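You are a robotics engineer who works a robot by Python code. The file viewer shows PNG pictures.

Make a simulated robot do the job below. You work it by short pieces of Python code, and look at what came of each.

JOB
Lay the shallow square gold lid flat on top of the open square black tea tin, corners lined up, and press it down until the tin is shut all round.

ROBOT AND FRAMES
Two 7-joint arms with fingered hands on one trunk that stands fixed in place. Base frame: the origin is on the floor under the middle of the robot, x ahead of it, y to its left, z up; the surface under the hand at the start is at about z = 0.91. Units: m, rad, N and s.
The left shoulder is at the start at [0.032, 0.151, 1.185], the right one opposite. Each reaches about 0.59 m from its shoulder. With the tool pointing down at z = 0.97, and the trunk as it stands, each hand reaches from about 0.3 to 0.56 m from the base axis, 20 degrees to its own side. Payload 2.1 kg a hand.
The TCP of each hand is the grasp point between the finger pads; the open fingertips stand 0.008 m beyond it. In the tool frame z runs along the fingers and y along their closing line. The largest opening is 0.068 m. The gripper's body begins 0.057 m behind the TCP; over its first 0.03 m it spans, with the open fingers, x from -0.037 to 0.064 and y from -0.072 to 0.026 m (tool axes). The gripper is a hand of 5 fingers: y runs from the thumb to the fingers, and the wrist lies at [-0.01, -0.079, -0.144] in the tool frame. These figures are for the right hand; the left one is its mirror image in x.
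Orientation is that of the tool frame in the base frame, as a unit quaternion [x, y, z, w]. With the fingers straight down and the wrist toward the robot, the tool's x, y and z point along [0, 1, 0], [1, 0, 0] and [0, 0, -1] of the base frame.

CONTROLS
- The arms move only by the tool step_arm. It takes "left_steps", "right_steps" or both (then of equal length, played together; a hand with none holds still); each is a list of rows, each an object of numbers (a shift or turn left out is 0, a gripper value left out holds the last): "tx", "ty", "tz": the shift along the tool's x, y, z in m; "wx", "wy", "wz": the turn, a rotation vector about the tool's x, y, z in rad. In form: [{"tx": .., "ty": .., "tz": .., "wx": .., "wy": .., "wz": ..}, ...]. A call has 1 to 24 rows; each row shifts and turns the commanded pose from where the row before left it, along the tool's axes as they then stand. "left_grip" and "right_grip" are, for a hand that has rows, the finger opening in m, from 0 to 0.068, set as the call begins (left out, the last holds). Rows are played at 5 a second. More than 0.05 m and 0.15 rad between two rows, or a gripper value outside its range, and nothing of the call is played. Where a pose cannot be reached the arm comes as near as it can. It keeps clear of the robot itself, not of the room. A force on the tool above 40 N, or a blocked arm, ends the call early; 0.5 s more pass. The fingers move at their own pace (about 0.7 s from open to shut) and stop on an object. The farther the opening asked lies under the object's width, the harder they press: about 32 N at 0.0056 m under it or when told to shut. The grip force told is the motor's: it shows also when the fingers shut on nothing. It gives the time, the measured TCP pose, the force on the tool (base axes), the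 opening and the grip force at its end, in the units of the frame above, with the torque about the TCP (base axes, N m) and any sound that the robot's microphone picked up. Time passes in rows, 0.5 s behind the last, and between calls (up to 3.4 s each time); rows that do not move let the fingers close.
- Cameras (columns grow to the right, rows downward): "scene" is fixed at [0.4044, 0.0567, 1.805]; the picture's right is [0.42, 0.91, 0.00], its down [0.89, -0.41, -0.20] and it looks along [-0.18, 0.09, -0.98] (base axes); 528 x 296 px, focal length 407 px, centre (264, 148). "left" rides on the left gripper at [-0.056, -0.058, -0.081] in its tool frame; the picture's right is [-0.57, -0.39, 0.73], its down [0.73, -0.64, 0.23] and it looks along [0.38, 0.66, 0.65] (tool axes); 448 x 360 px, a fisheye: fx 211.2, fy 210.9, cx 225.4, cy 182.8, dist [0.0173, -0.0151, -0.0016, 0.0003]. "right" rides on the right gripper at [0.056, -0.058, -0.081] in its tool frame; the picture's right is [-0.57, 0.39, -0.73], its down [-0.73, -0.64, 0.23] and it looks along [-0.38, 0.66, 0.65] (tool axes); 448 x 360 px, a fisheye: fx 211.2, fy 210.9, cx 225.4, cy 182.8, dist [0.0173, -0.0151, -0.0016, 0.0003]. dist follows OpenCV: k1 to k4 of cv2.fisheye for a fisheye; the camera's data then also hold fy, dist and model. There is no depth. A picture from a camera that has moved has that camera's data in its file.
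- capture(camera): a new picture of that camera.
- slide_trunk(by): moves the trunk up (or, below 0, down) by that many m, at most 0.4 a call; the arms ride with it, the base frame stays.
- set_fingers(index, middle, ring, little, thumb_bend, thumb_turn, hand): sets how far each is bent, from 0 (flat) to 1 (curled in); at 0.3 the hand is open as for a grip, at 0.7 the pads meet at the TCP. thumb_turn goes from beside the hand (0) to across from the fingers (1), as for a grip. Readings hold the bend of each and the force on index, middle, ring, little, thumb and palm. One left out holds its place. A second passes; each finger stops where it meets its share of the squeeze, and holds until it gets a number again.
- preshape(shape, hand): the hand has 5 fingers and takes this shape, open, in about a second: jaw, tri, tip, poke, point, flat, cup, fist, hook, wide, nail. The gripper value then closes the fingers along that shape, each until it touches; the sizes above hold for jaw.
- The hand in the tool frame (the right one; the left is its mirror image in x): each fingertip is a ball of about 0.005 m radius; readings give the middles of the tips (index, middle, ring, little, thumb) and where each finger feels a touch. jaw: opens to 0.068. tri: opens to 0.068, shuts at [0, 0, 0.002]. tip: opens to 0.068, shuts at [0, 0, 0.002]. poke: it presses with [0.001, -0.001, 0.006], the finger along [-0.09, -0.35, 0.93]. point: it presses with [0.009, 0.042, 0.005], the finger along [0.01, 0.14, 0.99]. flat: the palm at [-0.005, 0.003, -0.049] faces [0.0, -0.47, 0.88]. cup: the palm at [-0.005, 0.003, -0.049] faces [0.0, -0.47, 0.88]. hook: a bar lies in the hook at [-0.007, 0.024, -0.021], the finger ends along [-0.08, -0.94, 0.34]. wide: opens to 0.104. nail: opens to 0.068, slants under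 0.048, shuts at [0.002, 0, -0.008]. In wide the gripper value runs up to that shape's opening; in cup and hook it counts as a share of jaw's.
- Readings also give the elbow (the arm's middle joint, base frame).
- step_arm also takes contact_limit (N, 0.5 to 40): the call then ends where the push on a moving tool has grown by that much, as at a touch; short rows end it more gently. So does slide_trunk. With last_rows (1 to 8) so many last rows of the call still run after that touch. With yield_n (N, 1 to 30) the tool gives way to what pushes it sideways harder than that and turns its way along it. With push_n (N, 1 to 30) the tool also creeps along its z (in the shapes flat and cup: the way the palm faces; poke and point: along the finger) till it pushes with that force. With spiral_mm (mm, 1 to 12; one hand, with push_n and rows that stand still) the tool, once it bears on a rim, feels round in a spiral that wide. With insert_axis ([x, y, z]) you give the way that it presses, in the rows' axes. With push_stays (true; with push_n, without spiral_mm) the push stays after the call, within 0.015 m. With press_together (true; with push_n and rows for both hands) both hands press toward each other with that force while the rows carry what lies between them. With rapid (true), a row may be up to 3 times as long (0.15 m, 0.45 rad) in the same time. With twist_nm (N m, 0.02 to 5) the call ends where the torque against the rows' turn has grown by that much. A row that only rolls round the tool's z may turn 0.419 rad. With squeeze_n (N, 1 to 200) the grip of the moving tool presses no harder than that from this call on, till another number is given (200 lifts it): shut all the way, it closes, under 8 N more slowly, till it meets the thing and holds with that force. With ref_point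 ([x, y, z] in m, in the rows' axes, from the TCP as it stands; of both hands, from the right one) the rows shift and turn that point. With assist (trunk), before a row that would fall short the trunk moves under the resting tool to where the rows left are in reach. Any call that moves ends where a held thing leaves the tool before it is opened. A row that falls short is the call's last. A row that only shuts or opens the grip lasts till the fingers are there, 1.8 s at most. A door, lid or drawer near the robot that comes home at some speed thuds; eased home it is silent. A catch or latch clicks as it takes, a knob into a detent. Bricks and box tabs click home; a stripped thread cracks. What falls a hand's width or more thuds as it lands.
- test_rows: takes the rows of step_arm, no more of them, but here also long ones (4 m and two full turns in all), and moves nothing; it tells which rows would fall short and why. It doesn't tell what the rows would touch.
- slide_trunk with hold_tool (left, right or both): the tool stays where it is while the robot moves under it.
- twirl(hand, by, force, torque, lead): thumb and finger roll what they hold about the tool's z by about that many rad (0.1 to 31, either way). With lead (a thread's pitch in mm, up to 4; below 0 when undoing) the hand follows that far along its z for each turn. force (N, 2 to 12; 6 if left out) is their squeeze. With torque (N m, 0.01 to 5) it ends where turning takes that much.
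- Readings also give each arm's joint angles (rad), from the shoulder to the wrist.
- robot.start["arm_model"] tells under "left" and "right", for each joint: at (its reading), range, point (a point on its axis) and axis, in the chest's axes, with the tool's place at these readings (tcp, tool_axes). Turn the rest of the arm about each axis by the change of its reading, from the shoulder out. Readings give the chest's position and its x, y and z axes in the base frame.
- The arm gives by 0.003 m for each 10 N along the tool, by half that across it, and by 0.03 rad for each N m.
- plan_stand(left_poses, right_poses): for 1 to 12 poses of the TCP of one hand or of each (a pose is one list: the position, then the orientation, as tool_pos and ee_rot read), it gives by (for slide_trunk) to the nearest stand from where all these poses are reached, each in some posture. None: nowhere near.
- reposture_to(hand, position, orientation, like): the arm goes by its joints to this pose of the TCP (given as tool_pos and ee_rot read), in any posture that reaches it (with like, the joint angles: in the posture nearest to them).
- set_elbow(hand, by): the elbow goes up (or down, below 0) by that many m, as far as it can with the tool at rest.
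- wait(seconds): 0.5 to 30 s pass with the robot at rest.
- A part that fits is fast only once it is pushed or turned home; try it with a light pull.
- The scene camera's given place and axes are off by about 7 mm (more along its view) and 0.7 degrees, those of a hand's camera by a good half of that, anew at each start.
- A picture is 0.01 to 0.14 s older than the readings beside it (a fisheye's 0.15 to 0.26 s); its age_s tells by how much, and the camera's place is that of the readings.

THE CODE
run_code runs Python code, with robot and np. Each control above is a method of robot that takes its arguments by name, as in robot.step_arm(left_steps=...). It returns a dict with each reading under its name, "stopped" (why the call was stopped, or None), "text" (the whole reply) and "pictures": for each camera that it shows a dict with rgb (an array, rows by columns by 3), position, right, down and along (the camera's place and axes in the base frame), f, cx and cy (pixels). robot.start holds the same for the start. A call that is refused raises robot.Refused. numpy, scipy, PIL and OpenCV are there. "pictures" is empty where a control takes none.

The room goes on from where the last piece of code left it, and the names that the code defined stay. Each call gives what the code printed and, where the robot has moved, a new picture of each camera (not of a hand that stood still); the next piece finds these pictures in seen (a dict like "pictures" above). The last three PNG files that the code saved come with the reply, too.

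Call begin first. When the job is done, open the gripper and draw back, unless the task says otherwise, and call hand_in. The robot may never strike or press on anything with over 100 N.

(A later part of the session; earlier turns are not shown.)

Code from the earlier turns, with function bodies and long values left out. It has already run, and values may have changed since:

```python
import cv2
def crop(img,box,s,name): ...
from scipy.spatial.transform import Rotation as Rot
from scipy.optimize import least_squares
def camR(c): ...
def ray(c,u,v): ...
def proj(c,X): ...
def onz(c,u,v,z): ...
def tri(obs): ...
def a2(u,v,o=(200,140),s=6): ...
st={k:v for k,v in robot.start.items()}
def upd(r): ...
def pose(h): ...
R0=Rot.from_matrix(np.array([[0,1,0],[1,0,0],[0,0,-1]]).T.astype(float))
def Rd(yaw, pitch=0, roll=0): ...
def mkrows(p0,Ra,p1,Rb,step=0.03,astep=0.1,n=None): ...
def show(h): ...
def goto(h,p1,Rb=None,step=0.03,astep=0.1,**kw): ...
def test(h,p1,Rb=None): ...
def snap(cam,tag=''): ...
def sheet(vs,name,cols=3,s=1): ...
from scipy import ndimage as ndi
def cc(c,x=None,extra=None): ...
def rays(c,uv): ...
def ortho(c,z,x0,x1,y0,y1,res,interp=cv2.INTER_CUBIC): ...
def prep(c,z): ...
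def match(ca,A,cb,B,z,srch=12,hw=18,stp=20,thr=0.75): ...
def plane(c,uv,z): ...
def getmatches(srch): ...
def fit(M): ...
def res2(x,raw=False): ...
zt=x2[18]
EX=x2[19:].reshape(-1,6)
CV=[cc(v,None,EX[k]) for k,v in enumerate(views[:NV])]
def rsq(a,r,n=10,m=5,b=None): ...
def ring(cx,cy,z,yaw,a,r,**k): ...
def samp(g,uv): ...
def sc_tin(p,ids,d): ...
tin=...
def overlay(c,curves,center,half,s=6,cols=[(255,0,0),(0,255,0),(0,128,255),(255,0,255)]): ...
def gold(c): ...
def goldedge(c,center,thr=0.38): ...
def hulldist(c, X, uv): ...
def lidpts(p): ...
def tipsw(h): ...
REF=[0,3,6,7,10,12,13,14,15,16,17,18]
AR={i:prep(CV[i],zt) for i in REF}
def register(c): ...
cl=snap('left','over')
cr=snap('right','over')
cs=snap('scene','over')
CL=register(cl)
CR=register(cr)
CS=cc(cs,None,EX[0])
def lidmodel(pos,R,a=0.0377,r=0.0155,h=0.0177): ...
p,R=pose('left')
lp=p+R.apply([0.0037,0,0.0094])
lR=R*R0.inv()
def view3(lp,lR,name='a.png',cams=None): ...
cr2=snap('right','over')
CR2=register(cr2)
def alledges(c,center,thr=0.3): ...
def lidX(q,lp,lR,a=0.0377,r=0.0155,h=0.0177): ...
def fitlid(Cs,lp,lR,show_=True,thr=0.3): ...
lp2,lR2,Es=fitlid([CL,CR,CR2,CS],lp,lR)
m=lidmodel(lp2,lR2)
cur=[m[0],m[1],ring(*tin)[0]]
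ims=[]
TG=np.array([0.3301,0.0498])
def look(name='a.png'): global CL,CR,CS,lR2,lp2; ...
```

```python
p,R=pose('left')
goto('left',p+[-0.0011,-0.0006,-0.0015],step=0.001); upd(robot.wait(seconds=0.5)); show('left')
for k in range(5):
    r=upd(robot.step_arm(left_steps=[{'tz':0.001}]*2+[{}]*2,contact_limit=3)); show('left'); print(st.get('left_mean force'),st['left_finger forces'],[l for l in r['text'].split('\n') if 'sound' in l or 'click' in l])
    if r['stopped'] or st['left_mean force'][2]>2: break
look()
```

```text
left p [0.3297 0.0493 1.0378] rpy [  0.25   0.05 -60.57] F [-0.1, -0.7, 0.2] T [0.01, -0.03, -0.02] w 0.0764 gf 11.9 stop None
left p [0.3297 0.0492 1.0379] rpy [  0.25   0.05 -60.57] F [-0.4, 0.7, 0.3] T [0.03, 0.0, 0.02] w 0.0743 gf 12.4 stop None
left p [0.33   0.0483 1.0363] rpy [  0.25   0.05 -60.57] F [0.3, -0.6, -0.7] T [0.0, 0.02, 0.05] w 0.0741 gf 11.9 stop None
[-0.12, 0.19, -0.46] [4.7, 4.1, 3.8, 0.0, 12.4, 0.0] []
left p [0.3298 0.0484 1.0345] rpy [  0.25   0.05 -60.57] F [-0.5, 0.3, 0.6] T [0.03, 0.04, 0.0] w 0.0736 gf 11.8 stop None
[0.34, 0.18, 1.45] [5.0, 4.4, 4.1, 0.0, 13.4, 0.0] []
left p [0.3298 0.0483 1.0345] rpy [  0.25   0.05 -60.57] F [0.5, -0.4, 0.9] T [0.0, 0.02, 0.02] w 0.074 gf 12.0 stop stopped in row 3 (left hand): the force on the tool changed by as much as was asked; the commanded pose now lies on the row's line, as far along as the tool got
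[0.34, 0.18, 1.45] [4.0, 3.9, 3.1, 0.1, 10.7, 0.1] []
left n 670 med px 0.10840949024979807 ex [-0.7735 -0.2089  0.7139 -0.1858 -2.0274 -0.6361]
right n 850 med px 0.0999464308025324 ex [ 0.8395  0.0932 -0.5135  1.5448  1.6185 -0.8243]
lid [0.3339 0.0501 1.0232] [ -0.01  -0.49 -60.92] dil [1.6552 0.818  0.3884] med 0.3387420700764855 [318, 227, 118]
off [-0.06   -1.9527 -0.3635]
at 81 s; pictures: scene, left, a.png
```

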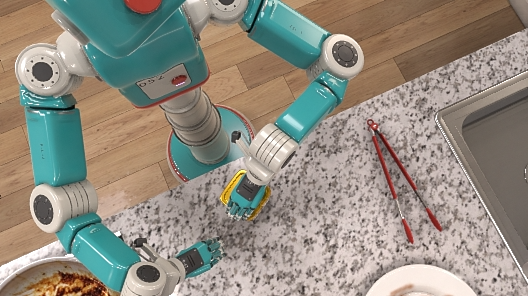

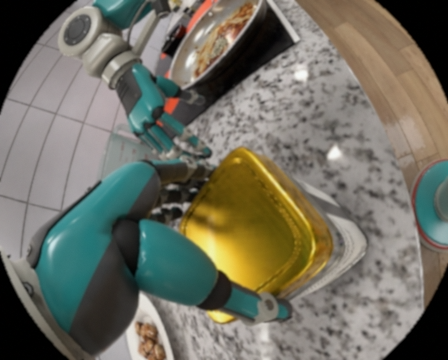

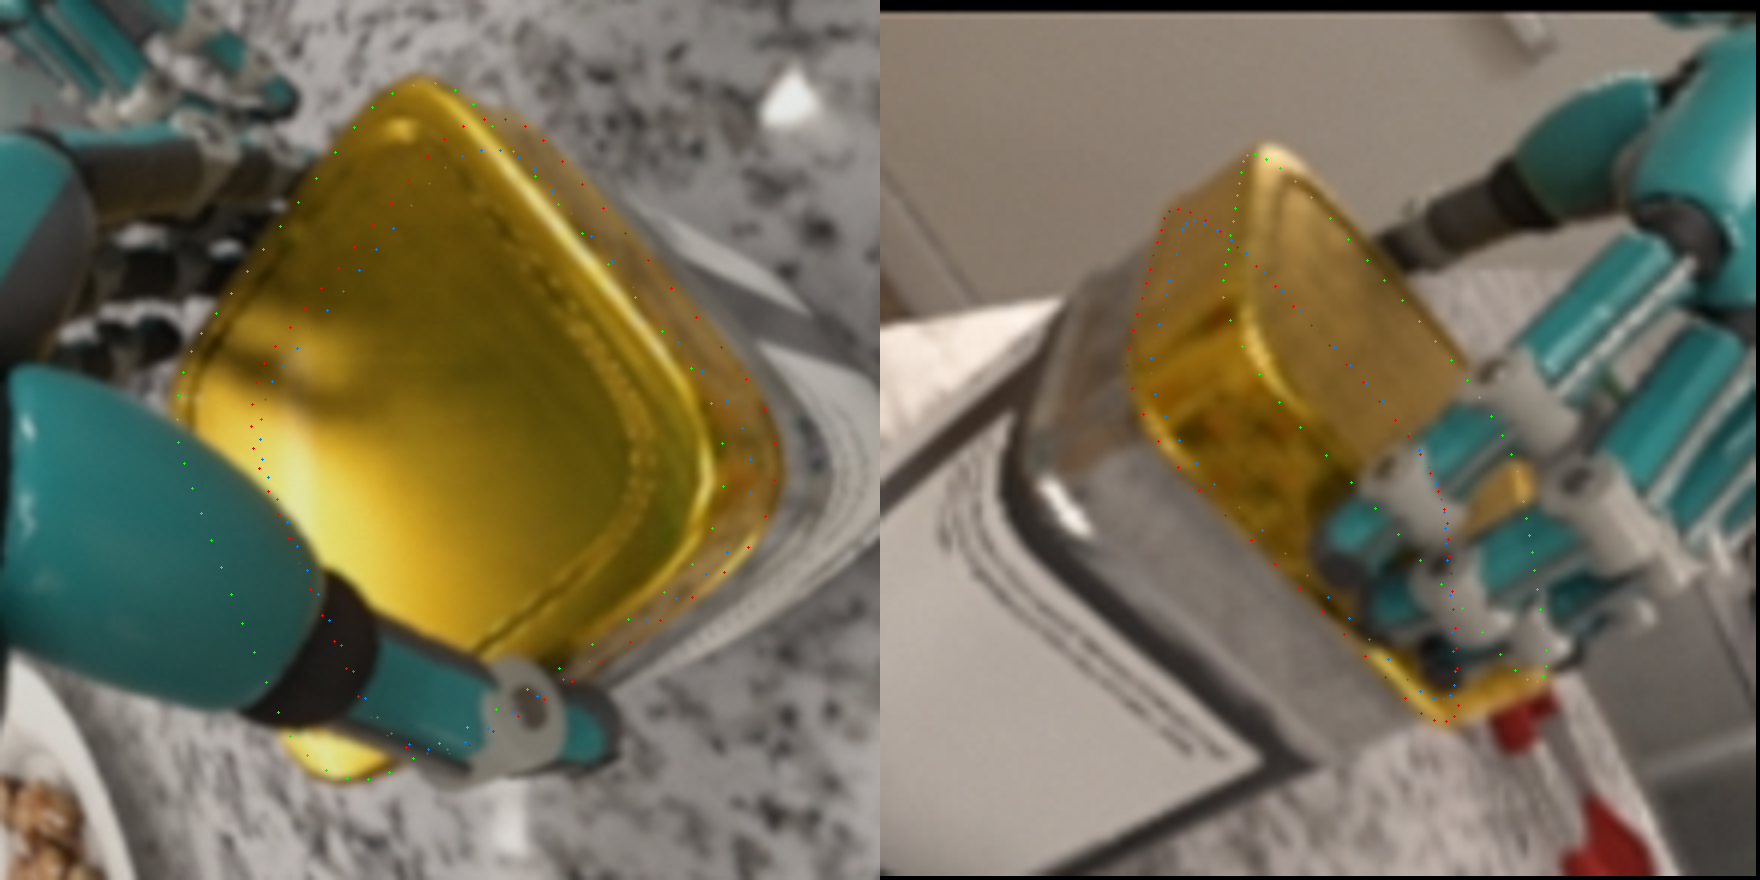

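```python
TG=np.array([0.3298,0.0502])
def shift(h,d,n=1,hold=2,**kw):
    p,R=pose(h); t=R.inv().apply(np.array(d,float)/n)
    r=upd(robot.step_arm(**{h+'_steps':[dict(tx=float(t[0]),ty=float(t[1]),tz=float(t[2]))]*n+[{}]*hold},**kw)); show(h)
    print('   mean',st.get(h+'_mean force'),st[h+'_finger forces'],[l for l in r['text'].split('\n') if 'sound' in l or 'click' in l or 'hear' in l]); return r
shift('left',[0,0,0.002],2)
for k in range(4):
    e=TG-pose('left')[0][:2]
    if np.linalg.norm(e)<0.0005: break
    shift('left',[*(e*0.6),0],1,3)
```

```text
left p [0.3292 0.0475 1.0346] rpy [  0.25   0.05 -60.57] F [-0.2, -0.6, -0.2] T [0.01, 0.01, 0.01] w 0.074 gf 11.8 stop None
   mean [-0.04, 0.09, 0.14] [4.3, 3.8, 3.2, 0.0, 11.5, 0.0] []
left p [0.3306 0.0496 1.0357] rpy [  0.25   0.05 -60.57] F [0.0, 0.4, 0.2] T [0.01, 0.01, -0.01] w 0.073 gf 11.7 stop None
   mean [-0.09, 0.06, -0.36] [4.3, 4.0, 3.0, 0.1, 11.0, 0.0] []
left p [0.329  0.0499 1.0359] rpy [  0.25   0.05 -60.57] F [-0.7, -0.5, 0.1] T [-0.01, 0.02, 0.0] w 0.0733 gf 11.4 stop None
   mean [-0.17, -0.14, -0.31] [4.2, 4.0, 3.2, 0.1, 11.5, 0.1] []
left p [0.3303 0.0501 1.0354] rpy [  0.25   0.05 -60.57] F [0.4, -0.9, 0.5] T [-0.02, -0.04, -0.01] w 0.0733 gf 11.9 stop None
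   mean [0.06, -0.1, -0.27] [4.5, 4.0, 3.1, 0.0, 11.7, 0.0] []
left p [0.3319 0.0506 1.0359] rpy [  0.25   0.05 -60.57] F [0.0, -0.1, -0.1] T [-0.02, 0.0, 0.01] w 0.0751 gf 11.6 stop None
   mean [0.16, -0.18, -0.1] [4.6, 4.0, 3.3, 0.0, 11.7, 0.1] []
at 85 s; pictures: scene, left
```

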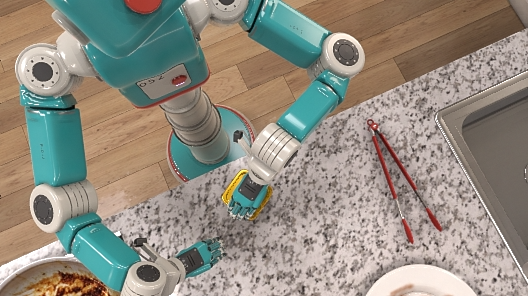

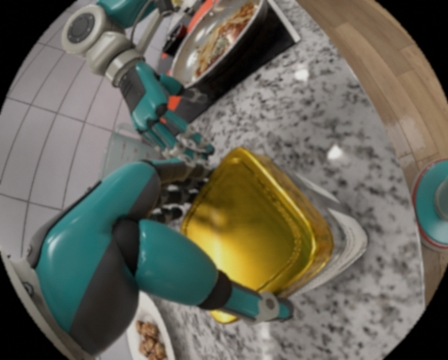

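```python
upd(robot.wait(seconds=0.5)); show('left'); look()
```

```text
left p [0.3319 0.0506 1.0359] rpy [  0.25   0.05 -60.57] F [0.2, -0.5, 0.6] T [0.0, 0.0, -0.02] w 0.0751 gf 12.5 stop None
left n 737 med px 0.10975926782820977 ex [ 0.3052  0.2974  2.0452  1.1669 -2.6493  0.7332]
right n 848 med px 0.10019065332828347 ex [ 0.5591 -0.2779 -0.4409  1.7328  1.419  -0.9914]
lid [0.3354 0.0534 1.0246] [ -0.38  -1.74 -60.75] dil [2.1098 1.2051 0.6401] med 0.25958248273246687 [226, 221, 119]
off [1.4032 1.283  0.9918]
at 86 s; pictures: scene, a.png
```

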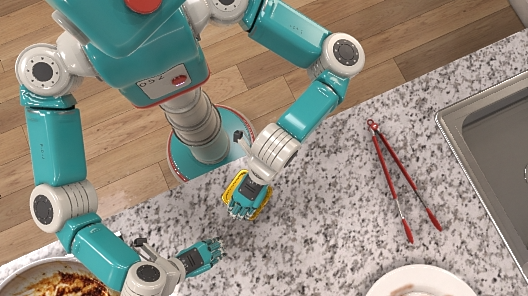

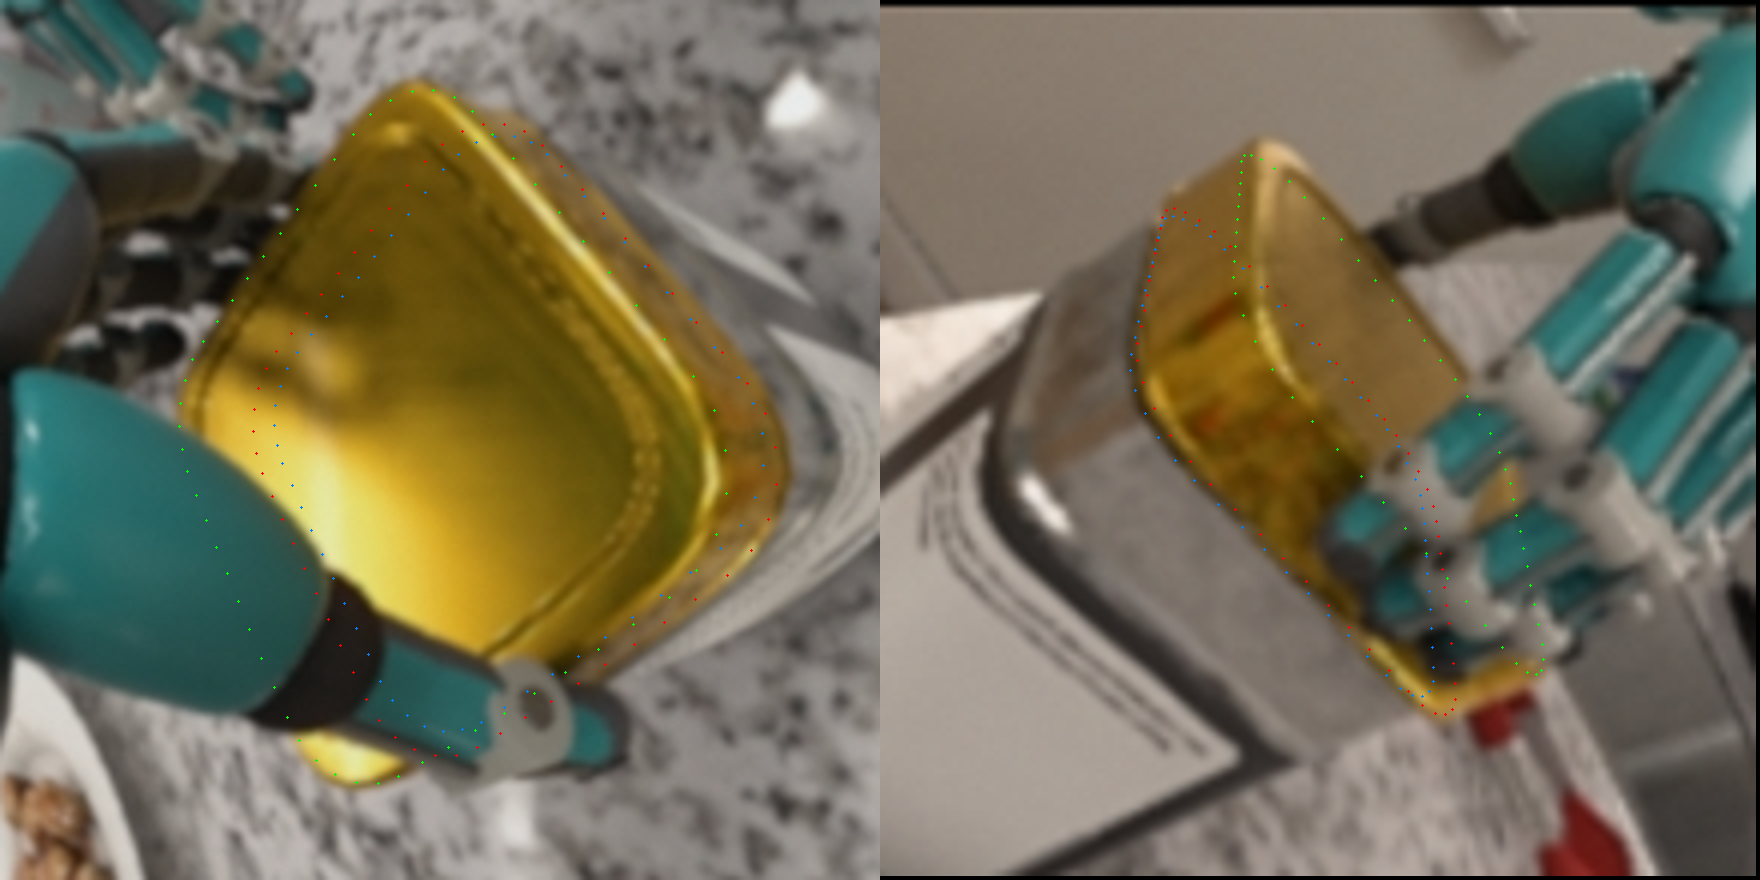

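```python
shift('left',[-0.0012,-0.001,0],1,2)
for k in range(4):
    r=shift('left',[0,0,-0.002],2,3,contact_limit=4)
    if r['stopped'] or st['left_mean force'][2]>3: break
upd(robot.wait(seconds=0.5)); show('left'); print(st['left_mean force']); look()
```

```text
left p [0.3289 0.0493 1.0356] rpy [  0.25   0.05 -60.57] F [-0.4, -0.9, -0.3] T [0.03, -0.02, 0.02] w 0.0751 gf 12.1 stop None
   mean [0.07, -0.07, 0.04] [4.6, 4.1, 3.1, 0.0, 11.8, 0.0] []
left p [0.3284 0.0491 1.0336] rpy [  0.25   0.05 -60.57] F [0.3, -0.3, -0.3] T [0.01, -0.02, 0.02] w 0.0747 gf 12.3 stop None
   mean [-0.22, -0.11, 0.07] [4.7, 4.3, 3.0, 0.1, 11.9, 0.0] []
left p [0.3287 0.0497 1.0298] rpy [  0.25   0.05 -60.57] F [0.8, -0.1, 0.6] T [0.01, -0.02, -0.01] w 0.0747 gf 12.0 stop None
   mean [0.2, 0.33, -0.28] [4.7, 4.3, 2.9, 0.0, 11.7, 0.0] []
left p [0.3279 0.0494 1.0287] rpy [  0.25   0.05 -60.57] F [-0.2, 0.2, -0.7] T [0.0, 0.0, 0.0] w 0.0747 gf 12.1 stop None
   mean [0.31, 0.31, 0.08] [4.7, 4.2, 2.9, 0.1, 11.9, 0.0] []
left p [0.3278 0.05   1.0292] rpy [  0.25   0.05 -60.57] F [0.3, 0.5, 0.0] T [0.0, -0.01, 0.02] w 0.0751 gf 11.8 stop None
   mean [0.35, 0.04, 0.33] [4.9, 4.2, 2.1, 0.1, 10.8, 0.0] []
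left p [0.3278 0.05   1.0292] rpy [  0.25   0.05 -60.57] F [0.7, 0.2, -1.3] T [0.0, -0.04, -0.05] w 0.0751 gf 12.3 stop None
[0.52, 0.21, 0.02]
left n 677 med px 0.11011258359569354 ex [-0.8204 -0.2071  0.6841  1.9952 -0.9628  0.1371]
right n 845 med px 0.1021864012006688 ex [ 0.5777 -0.2132 -0.4381  1.7374  1.419  -0.9686]
lid [0.3328 0.0523 1.0173] [  2.49  -0.81 -59.49] dil [2.0012 0.5577 0.3299] med 0.26549836651766306 [304, 186, 121]
off [-1.1642  0.1962 -6.2368]
at 92 s; pictures: scene, left, a.png
```

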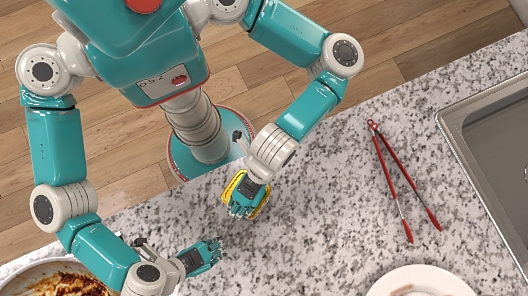

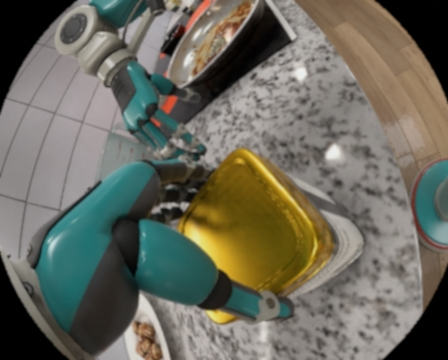

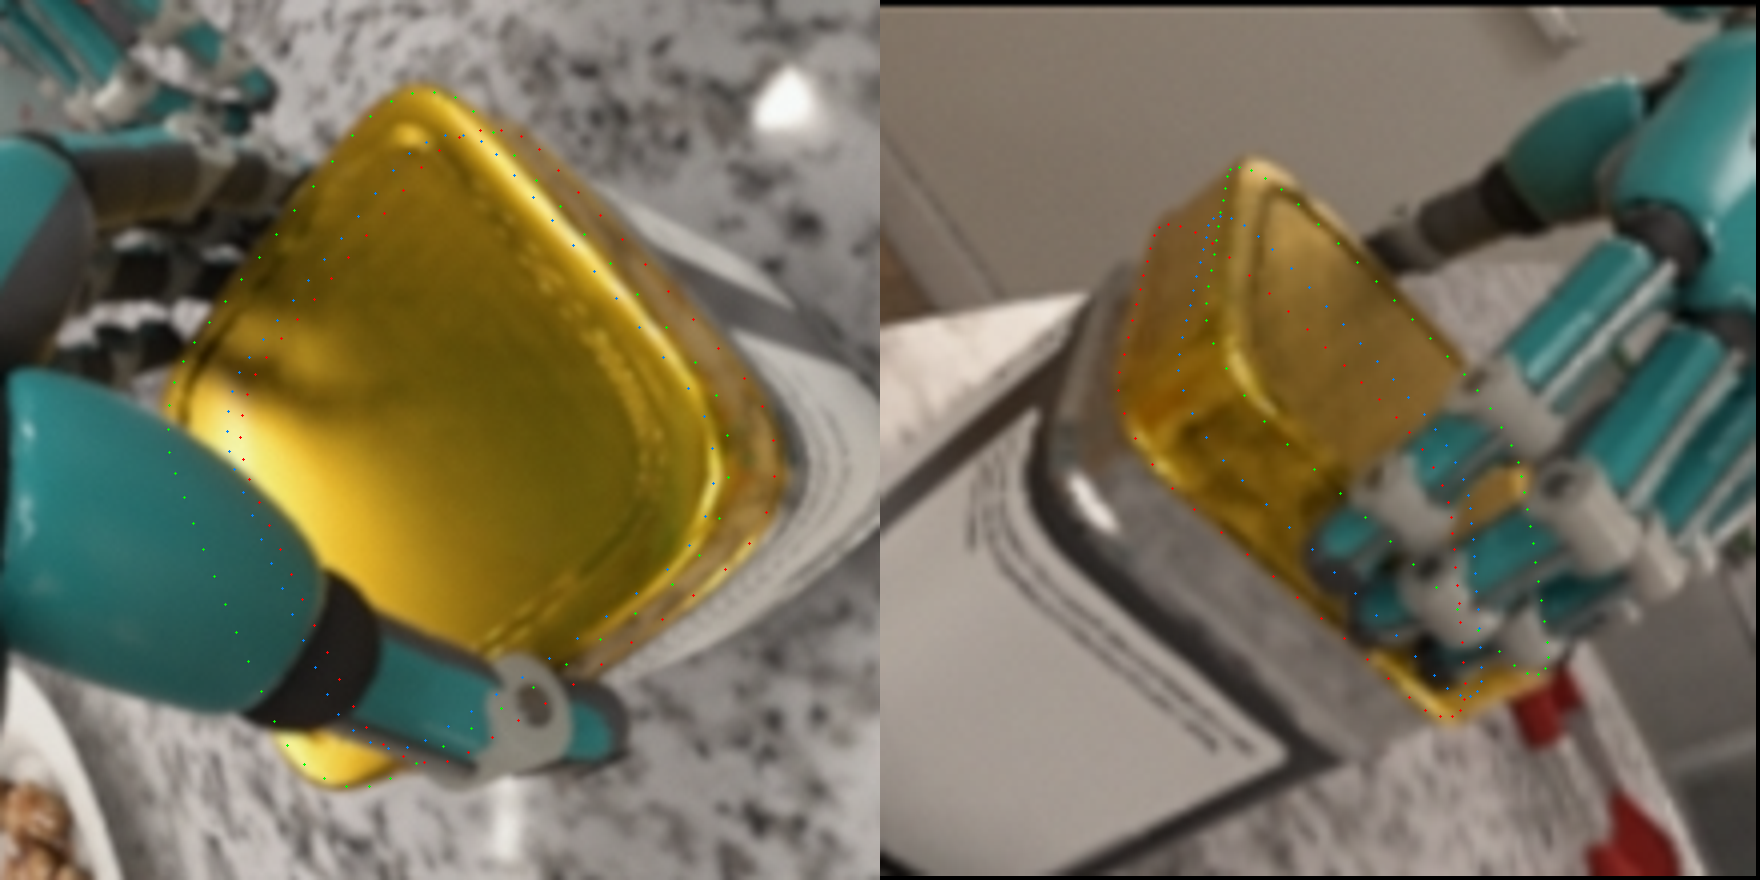

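```python
shift('left',[0.0012,0.0003,0],1,2)
for k in range(3):
    r=shift('left',[0.0002,0,-0.002],2,3,contact_limit=5)
    if r['stopped'] or st['left_mean force'][2]>3: break
upd(robot.wait(seconds=0.5)); show('left'); print(st['left_mean force']); look()
```

```text
left p [0.3301 0.0502 1.0288] rpy [  0.25   0.05 -60.57] F [0.7, -0.6, 0.2] T [0.01, -0.01, 0.04] w 0.0757 gf 11.8 stop None
   mean [-0.05, -0.11, -0.7] [4.5, 4.0, 2.3, 0.0, 10.6, 0.0] []
left p [0.3302 0.0485 1.0261] rpy [  0.25   0.05 -60.57] F [-0.6, -0.1, -0.1] T [-0.05, 0.02, 0.0] w 0.0751 gf 12.1 stop None
   mean [-0.19, -0.02, -0.24] [4.6, 4.1, 2.3, 0.0, 10.7, 0.1] []
left p [0.33   0.0496 1.0239] rpy [  0.25   0.05 -60.57] F [-0.8, 0.4, 0.2] T [-0.05, 0.02, -0.01] w 0.075 gf 11.9 stop None
   mean [0.39, -0.26, -0.27] [4.2, 3.7, 2.8, 0.0, 10.7, 0.0] []
left p [0.3304 0.0493 1.0205] rpy [  0.25   0.05 -60.57] F [0.8, -0.2, 0.1] T [0.03, 0.02, -0.01] w 0.0764 gf 11.8 stop None
   mean [-0.26, 0.21, 0.02] [4.1, 3.8, 2.9, 0.0, 10.7, 0.1] []
left p [0.3304 0.0493 1.0205] rpy [  0.25   0.05 -60.57] F [-0.3, -0.8, -0.1] T [0.01, -0.02, -0.04] w 0.0764 gf 11.6 stop None
[-0.24, -0.05, -0.36]
left n 683 med px 0.10956437020706744 ex [ 0.3384 -0.5499  0.0832  0.9105 -1.9451  1.0473]
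right n 847 med px 0.10097095344944762 ex [ 0.5593 -0.2016 -0.4405  1.7366  1.4675 -0.9078]
lid [0.3349 0.052  1.0101] [  1.03  -1.59 -59.77] dil [2.0955 0.9699 0.6015] med 0.34568137286021994 [313, 213, 117]
off [  0.9409  -0.1198 -13.4741]
at 97 s; pictures: scene, left, a.png
```

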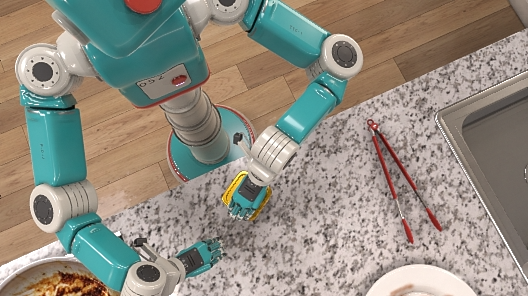

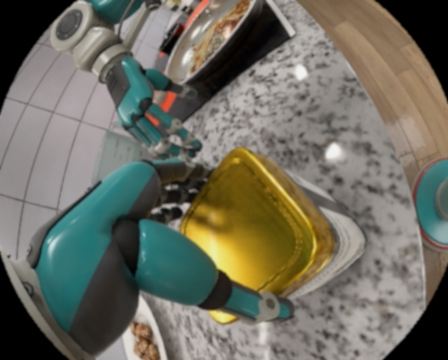

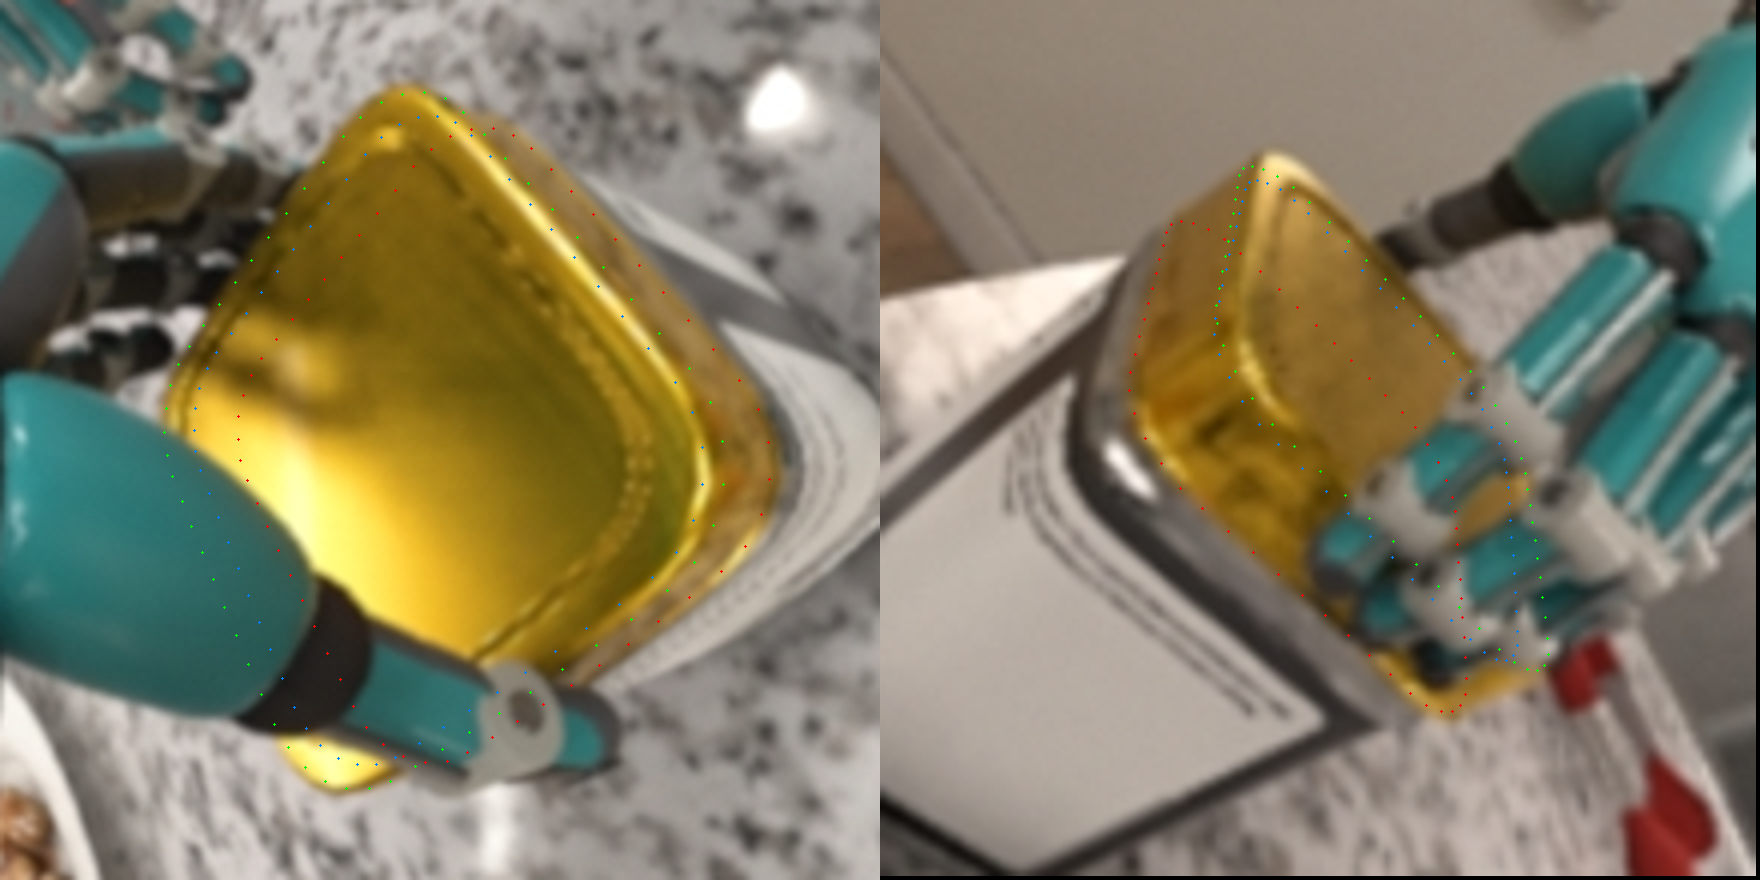

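```python
for k in range(5):
    r=shift('left',[0,0,-0.0015],2,3,contact_limit=7)
    if r['stopped'] or st['left_mean force'][2]>4: break
upd(robot.wait(seconds=0.5)); show('left'); print(st['left_mean force']); look()
```

```text
left p [0.3306 0.0491 1.02  ] rpy [  0.25   0.05 -60.57] F [-1.1, -0.1, -0.7] T [0.04, 0.0, -0.01] w 0.0757 gf 11.9 stop None
   mean [-0.27, 0.23, -0.2] [4.0, 3.7, 2.9, 0.0, 10.9, 0.1] []
left p [0.3305 0.0491 1.0197] rpy [  0.25   0.05 -60.57] F [0.1, -0.4, 1.0] T [0.02, 0.03, 0.0] w 0.0761 gf 11.6 stop None
   mean [0.09, -0.29, 0.55] [4.1, 4.2, 3.2, 0.0, 11.4, 0.1] []
left p [0.3306 0.0494 1.0165] rpy [  0.39   0.13 -60.56] F [-1.0, 0.7, 5.0] T [0.05, 0.01, -0.01] w 0.0761 gf 12.3 stop None
   mean [-0.66, 0.43, 4.39] [4.1, 3.6, 3.2, 0.1, 12.2, 0.1] []
left p [0.3307 0.0494 1.0165] rpy [  0.25   0.05 -60.57] F [0.0, 0.7, 4.4] T [0.04, -0.01, -0.05] w 0.0757 gf 11.6 stop None
[-0.63, 1.04, 4.17]
left n 659 med px 0.1130139157014014 ex [-0.5434  0.5934  0.0308  0.0462 -1.7411  0.7595]
right n 844 med px 0.09808092524308876 ex [-0.8353  0.3492 -0.5665  2.2929  1.8696 -1.6007]
lid [0.3346 0.0521 1.0083] [ -0.24  -0.59 -59.35] dil [1.7933 0.8784 0.5891] med 0.3442867877952125 [321, 214, 116]
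off [  0.6479  -0.0063 -15.3069]
at 101 s; pictures: scene, a.png
```

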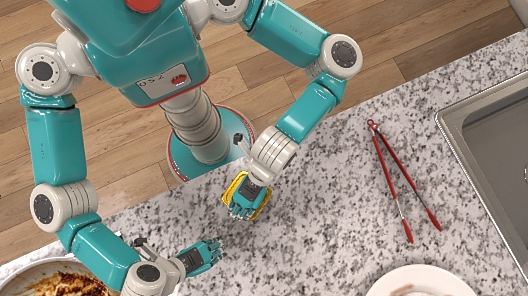

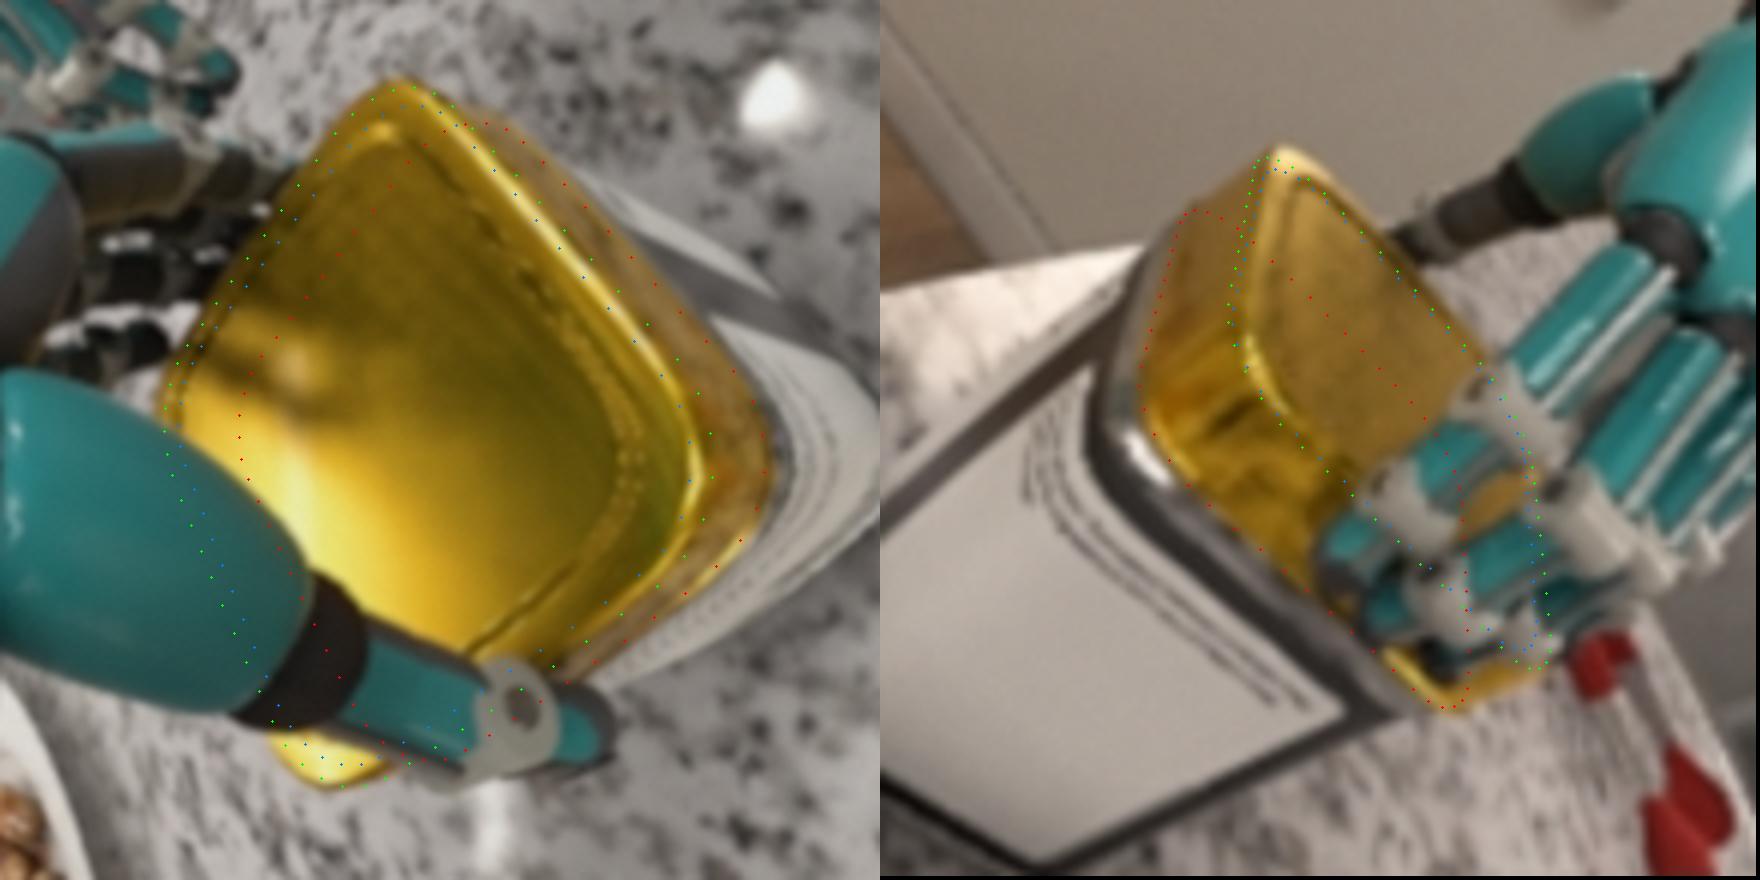

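```python
shift('left',[0,0,0.001],1,1)
r=upd(robot.step_arm(left_steps=[{}]*5,left_grip=0.096)); show('left'); print(st['left_finger forces'])
p,R=pose('left'); goto('left',p+[0,0,0.02],step=0.005); goto('left',p+[0,0,0.06],step=0.015)
upd(robot.wait(seconds=0.5))
def look2(name='a.png',z=1.008):
    global CL,CR,CS,lp2,lR2
    CL=register(snap('left')); CR=register(snap('right')); CS=cc(snap('scene'),None,EX[0])
    lp=np.array([tin[0],tin[1],z]); lR=Rot.from_euler('z',-60.3,degrees=True)
    lp2,lR2,Es=fitlid([CL,CR,CS],lp,lR,thr=0.36); print('off',(lp2-tin[:3])*1000)
    sheet([overlay(CL,[],lp,73,6),overlay(CR,[],lp,73,6)],name,cols=2)
look2(); before=(CL,CR,CS)
```

```text
left p [0.331  0.0494 1.0168] rpy [  0.14   0.08 -60.57] F [0.1, 0.4, 3.1] T [0.03, -0.03, -0.03] w 0.0757 gf 12.2 stop None
   mean [-0.63, 1.04, 4.17] [4.2, 3.5, 3.0, 0.0, 12.2, 0.0] []
left p [0.3303 0.0504 1.0174] rpy [  0.25   0.05 -60.57] F [-1.1, -0.3, 0.7] T [-0.01, 0.0, -0.04] w 0.0968 gf 0.1 stop None
[0.0, 0.1, 0.0, 0.0, 0.0, 0.1]
left p [0.3301 0.0497 1.0378] rpy [  0.28   0.16 -60.56] F [0.7, 0.6, 0.0] T [0.03, 0.0, -0.02] w 0.0968 gf 0.1 stop None
left p [0.3291 0.0497 1.0767] rpy [  0.25   0.05 -60.57] F [0.1, -0.7, 0.7] T [-0.05, 0.0, 0.01] w 0.0968 gf 0.0 stop None
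left n 1245 med px 0.09583086432930088 ex [-0.4792 -0.1158  1.3071  0.2    -0.477  -0.2384]
right n 843 med px 0.10028617631658676 ex [-0.9041  0.408  -0.523   2.3208  1.8577 -1.5763]
lid [0.3352 0.0515 1.0085] [  0.26  -1.1  -60.63] dil [0.9165 1.0891 0.7849] med 0.24322203647471285 [388, 287, 107]
off [  1.1892  -0.5554 -15.1078]
at 107 s; pictures: scene, left, a.png
```

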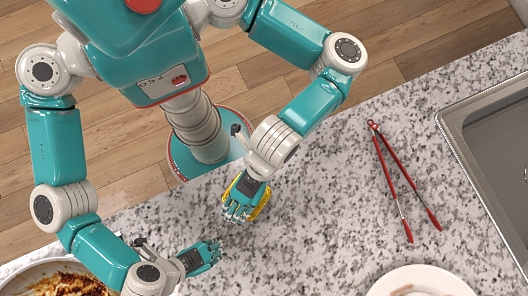

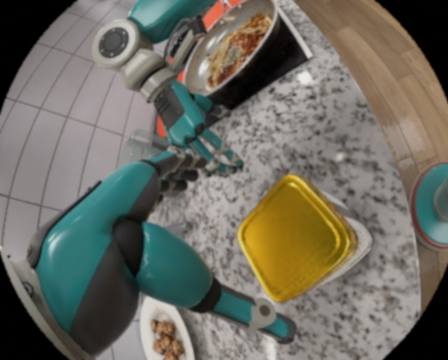

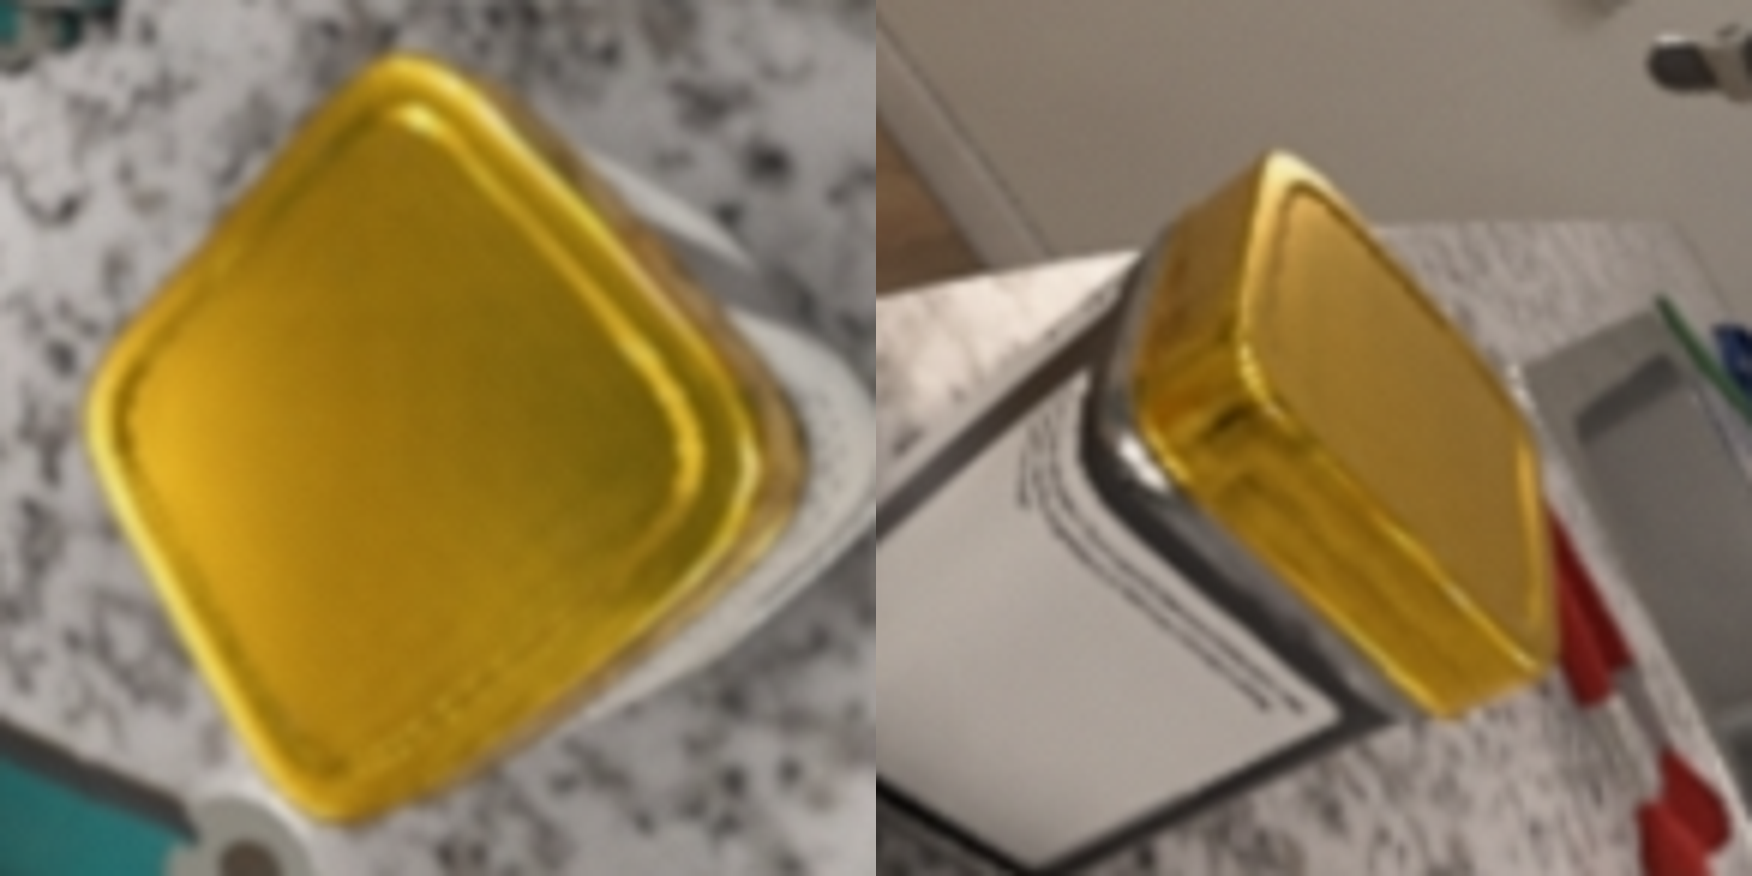

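```python
r=upd(robot.preshape(shape='jaw',hand='left'))
r=upd(robot.step_arm(left_steps=[{}]*6,left_grip=0.0,squeeze_n=200)); print(st['left_fingertips'],st['left_finger forces'])
ex_=Rd(-60.3).apply([1,0,0]); ey_=Rd(-60.3).apply([0,1,0])
C0=np.array([0.3343,0.052,0])-0.002*ex_
goto('left',C0+[0,0,1.042],Rd(-60.3),step=0.01); print(tipsw('left'))
r=shift('left',[0,0,-0.014],10,0,contact_limit=3); print(tipsw('left')); upd(robot.wait(seconds=0.5)); print(st['left_mean force'],st.get('left_touch'))
```

```text
[[-0.0015, -0.013, -0.0048], [0.006, -0.0077, -0.0031], [0.0181, 0.0016, -0.0001], [0.0277, 0.0016, -0.0075], [-0.0006, 0.0212, -0.0133]] [0.0, 0.0, 0.0, 0.0, 0.1, 0.0]
left p [0.3345 0.0494 1.0413] rpy [  0.25   0.05 -60.57] F [-0.8, 0.2, 0.7] T [-0.01, 0.02, 0.01] w 0.0 gf 32.1 stop None
[[0.3254 0.0596 1.0474]
 [0.3359 0.059  1.0444]
 [0.351  0.0569 1.0415]
 [0.3594 0.0616 1.0489]
 [0.3444 0.0306 1.0546]]
left p [0.3342 0.052  1.0314] rpy [  0.14   0.08 -59.98] F [-0.4, -0.2, 1.2] T [0.0, -0.03, -0.02] w 0.0 gf 31.6 stop stopped in row 10 (left hand): the force on the tool changed by as much as was asked; the commanded pose now lies on the row's line, as far along as the tool got
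   mean [-0.1, -0.05, 0.09] [0.1, 0.0, 1.1, 0.0, 0.0, 0.0] []
[[0.325  0.0621 1.0375]
 [0.3355 0.0617 1.0345]
 [0.3496 0.0613 1.0318]
 [0.359  0.0645 1.039 ]
 [0.3443 0.0333 1.0447]]
[0.76, -0.04, 0.92] [None, None, [0.0146, 0.0005, 0.0057], None, None]
at 116 s; pictures: scene, left
```

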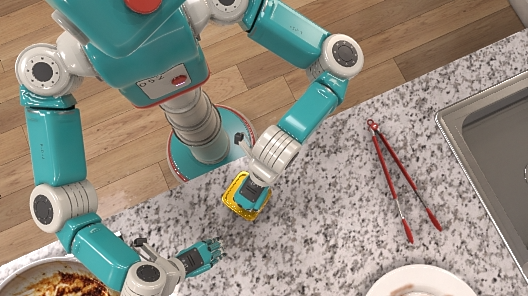

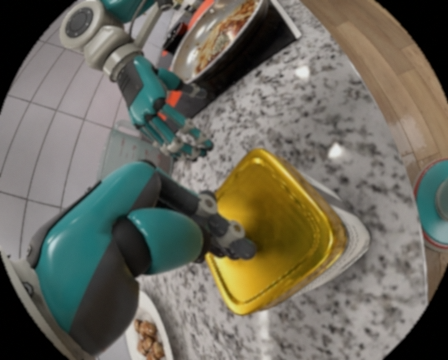

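```python
shift('left',[0,0,0.04],4,1)
upd(robot.step_arm(left_steps=[{}]*4,left_grip=0.05))
r=upd(robot.preshape(shape='poke',hand='left')); print(st['left_fingertips'],st['left_finger forces'])
C0=np.array([0.3343,0.052,0])-Rd(-60.3).apply([-0.001,-0.001,0])
goto('left',C0+[0,0,1.042],Rd(-60.3),step=0.008); print(tipsw('left'))
r=shift('left',[0,0,-0.016],12,0,contact_limit=3); print(tipsw('left')); upd(robot.wait(seconds=0.5)); print(st['left_mean force'],st.get('left_touch'))
```

```text
left p [0.3356 0.0528 1.0718] rpy [  0.03   0.11 -59.98] F [-0.1, 0.2, 0.5] T [0.03, 0.0, 0.0] w 0.0 gf 31.9 stop None
   mean [0.76, -0.04, 0.92] [0.0, 0.0, 0.0, 0.0, 0.1, 0.0] []
[[-0.0009, 0.0011, 0.003], [0.0064, -0.0015, -0.0277], [0.0169, -0.0044, -0.0341], [0.0255, -0.0063, -0.0375], [-0.0071, 0.0014, -0.0254]] [0.1, 0.0, 0.0, 0.0, 0.1, 0.0]
left p [0.3345 0.0497 1.0412] rpy [  0.     0.   -60.57] F [0.1, -0.4, -0.1] T [0.0, -0.04, 0.0] w 0.0 gf 0.2 stop None
[[0.335  0.0484 1.0384]
 [0.3397 0.0538 1.0723]
 [0.3458 0.0614 1.0777]
 [0.3532 0.0669 1.0814]
 [0.3292 0.0497 1.0677]]
left p [0.334  0.0501 1.0333] rpy [  0.03   0.11 -60.57] F [0.0, -0.1, -0.5] T [-0.01, -0.01, -0.01] w 0.0 gf 0.1 stop stopped in row 8 (left hand): the force on the tool changed by as much as was asked; the commanded pose now lies on the row's line, as far along as the tool got
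   mean [0.28, -0.1, -0.11] [0.0, 0.0, 0.1, 0.0, 0.0, 0.0] []
[[0.3345 0.0488 1.0305]
 [0.3392 0.0541 1.0644]
 [0.3453 0.0617 1.0698]
 [0.3527 0.0672 1.0735]
 [0.3287 0.0501 1.0598]]
[-0.29, -0.04, -0.03] [None, None, [0.0146, 0.0005, 0.0057], None, None]
at 124 s; pictures: scene
```

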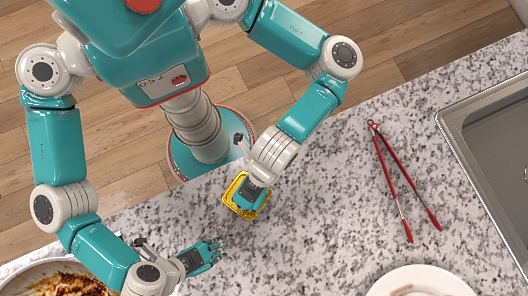

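```python
def sounds(r): return [l for l in r['text'].split('\n') if any(w in l.lower() for w in('sound','click','hear','snap','thud'))]
shift('left',[0,0.0025,0.001],1,1)
def press(fmax,dz=0.0012,n=16):
    for k in range(n):
        r=upd(robot.step_arm(left_steps=[{'tz':dz}]+[{}]*3))
        F=st['left_mean force']; print(k,'tcp',pose('left')[0],'tip',tipsw('left')[0],'F',F,'ff',st['left_finger forces'][0],r['stopped'],sounds(r))
        if r['stopped'] or F[2]>fmax or np.hypot(F[0],F[1])>7: break
    return r
r=press(22); print(r['text'])
```

```text
left p [0.3335 0.0523 1.0353] rpy [  0.11  -0.03 -60.45] F [0.1, 0.1, 0.5] T [-0.02, -0.01, 0.01] w 0.0 gf 0.0 stop None
   mean [-0.29, -0.04, -0.03] [0.1, 0.0, 0.1, 0.1, 0.0, 0.0] []
0 tcp [0.3334 0.0524 1.0327] tip [0.3339 0.0511 1.0299] F [0.06, 0.08, -0.24] ff 0.1 None []
1 tcp [0.3337 0.0523 1.0323] tip [0.3323 0.0517 1.0305] F [-0.64, -0.79, 2.58] ff 2.8 None []
2 tcp [0.3344 0.0513 1.0327] tip [0.3327 0.0505 1.0306] F [0.01, -0.99, 5.99] ff 6.7 None []
3 tcp [0.3342 0.0518 1.0326] tip [0.3325 0.0509 1.0305] F [0.88, -0.84, 5.59] ff 5.9 None []
4 tcp [0.3341 0.0514 1.0323] tip [0.3332 0.0517 1.0292] F [1.47, -0.28, 10.63] ff 10.6 None []
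5 tcp [0.3347 0.051  1.0322] tip [0.3332 0.05   1.0308] F [0.68, -0.56, 11.45] ff 12.3 None []
6 tcp [0.3329 0.0532 1.0326] tip [0.3327 0.052  1.0305] F [-0.37, 0.5, 14.79] ff 14.9 None []
7 tcp [0.3327 0.0532 1.0326] tip [0.3325 0.052  1.0305] F [0.16, 1.26, 19.43] ff 19.3 None []
8 tcp [0.3331 0.0527 1.0324] tip [0.3317 0.0525 1.0306] F [0.34, 1.48, 21.55] ff 21.6 None []
9 tcp [0.3332 0.0508 1.031 ] tip [0.3316 0.0494 1.0294] F [0.57, 0.44, 24.19] ff 24.0 None []
clock: 134.7
left_tool_pos: [0.3332, 0.0508, 1.031]
left_ee_rot: [0.967, 0.253, 0.003, 0.005]
left_wrist_force: [-0.3, -0.1, 23.9]
left_mean force: [0.57, 0.44, 24.19]
left_torque: [-0.09, 0.03, 0.01]
left_width: 0.0
left_gripper_force: 0.0
left_shape: poke
left_bend: [0.71, 0.92, 0.95, 0.96, 1.0, 1.0]
left_finger forces: [24.0, 0.0, 0.0, 0.0, 0.1, 0.1]
left_fingertips: [[-0.0021, 0.0004, 0.0016], [0.0065, -0.001, -0.0311], [0.0156, -0.0046, -0.0365], [0.0247, -0.0058, -0.0402], [-0.0046, -0.0026, -0.0265]]
left_touch: [[-0.003, 0.0029, 0.0053], -, -, -, -]
left_joint angles: [1.145, 0.784, -1.045, 2.004, 1.302, -1.203, 0.04]
left_elbow: [0.1895, 0.2859, 1.1256]
right_tool_pos: [0.3909, -0.074, 1.0088]
right_ee_rot: [-0.043, 0.999, -0.003, 0.001]
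right_wrist_force: [0.7, -0.1, 0.2]
right_mean force: [-0.26, 0.01, 0.06]
right_torque: [0.01, 0.02, -0.01]
right_width: 0.0675
right_gripper_force: 0.0
right_shape: jaw
right_bend: [0.3, 0.3, 0.3, 0.3, 0.3, 0.97]
right_finger forces: [0.0, 0.0, 0.1, 0.1, 0.0, 0.1]
right_fingertips: [[0.0044, 0.0374, 0.0026], [-0.007, 0.0392, 0.003], [-0.0182, 0.039, 0.0002], [-0.0279, 0.037, -0.0129], [-0.0006, -0.0389, 0.0012]]
right_joint angles: [1.176, 0.466, -0.89, 1.199, 1.587, -1.524, -1.075]
right_elbow: [0.2213, -0.2317, 1.1215]
left joints allow a turn about the tool's z of: [2.967, -2.793]
trunk travel left (down, up): [-0.431, 0.473]
chest position: [0.0151, 0.0005, 1.1924]
chest axes: [[0.9985, -0.0001, -0.0544], [0.0001, 1.0, 0.0001], [0.0544, -0.0001, 0.9985]]
at 135 s; pictures: scene
```

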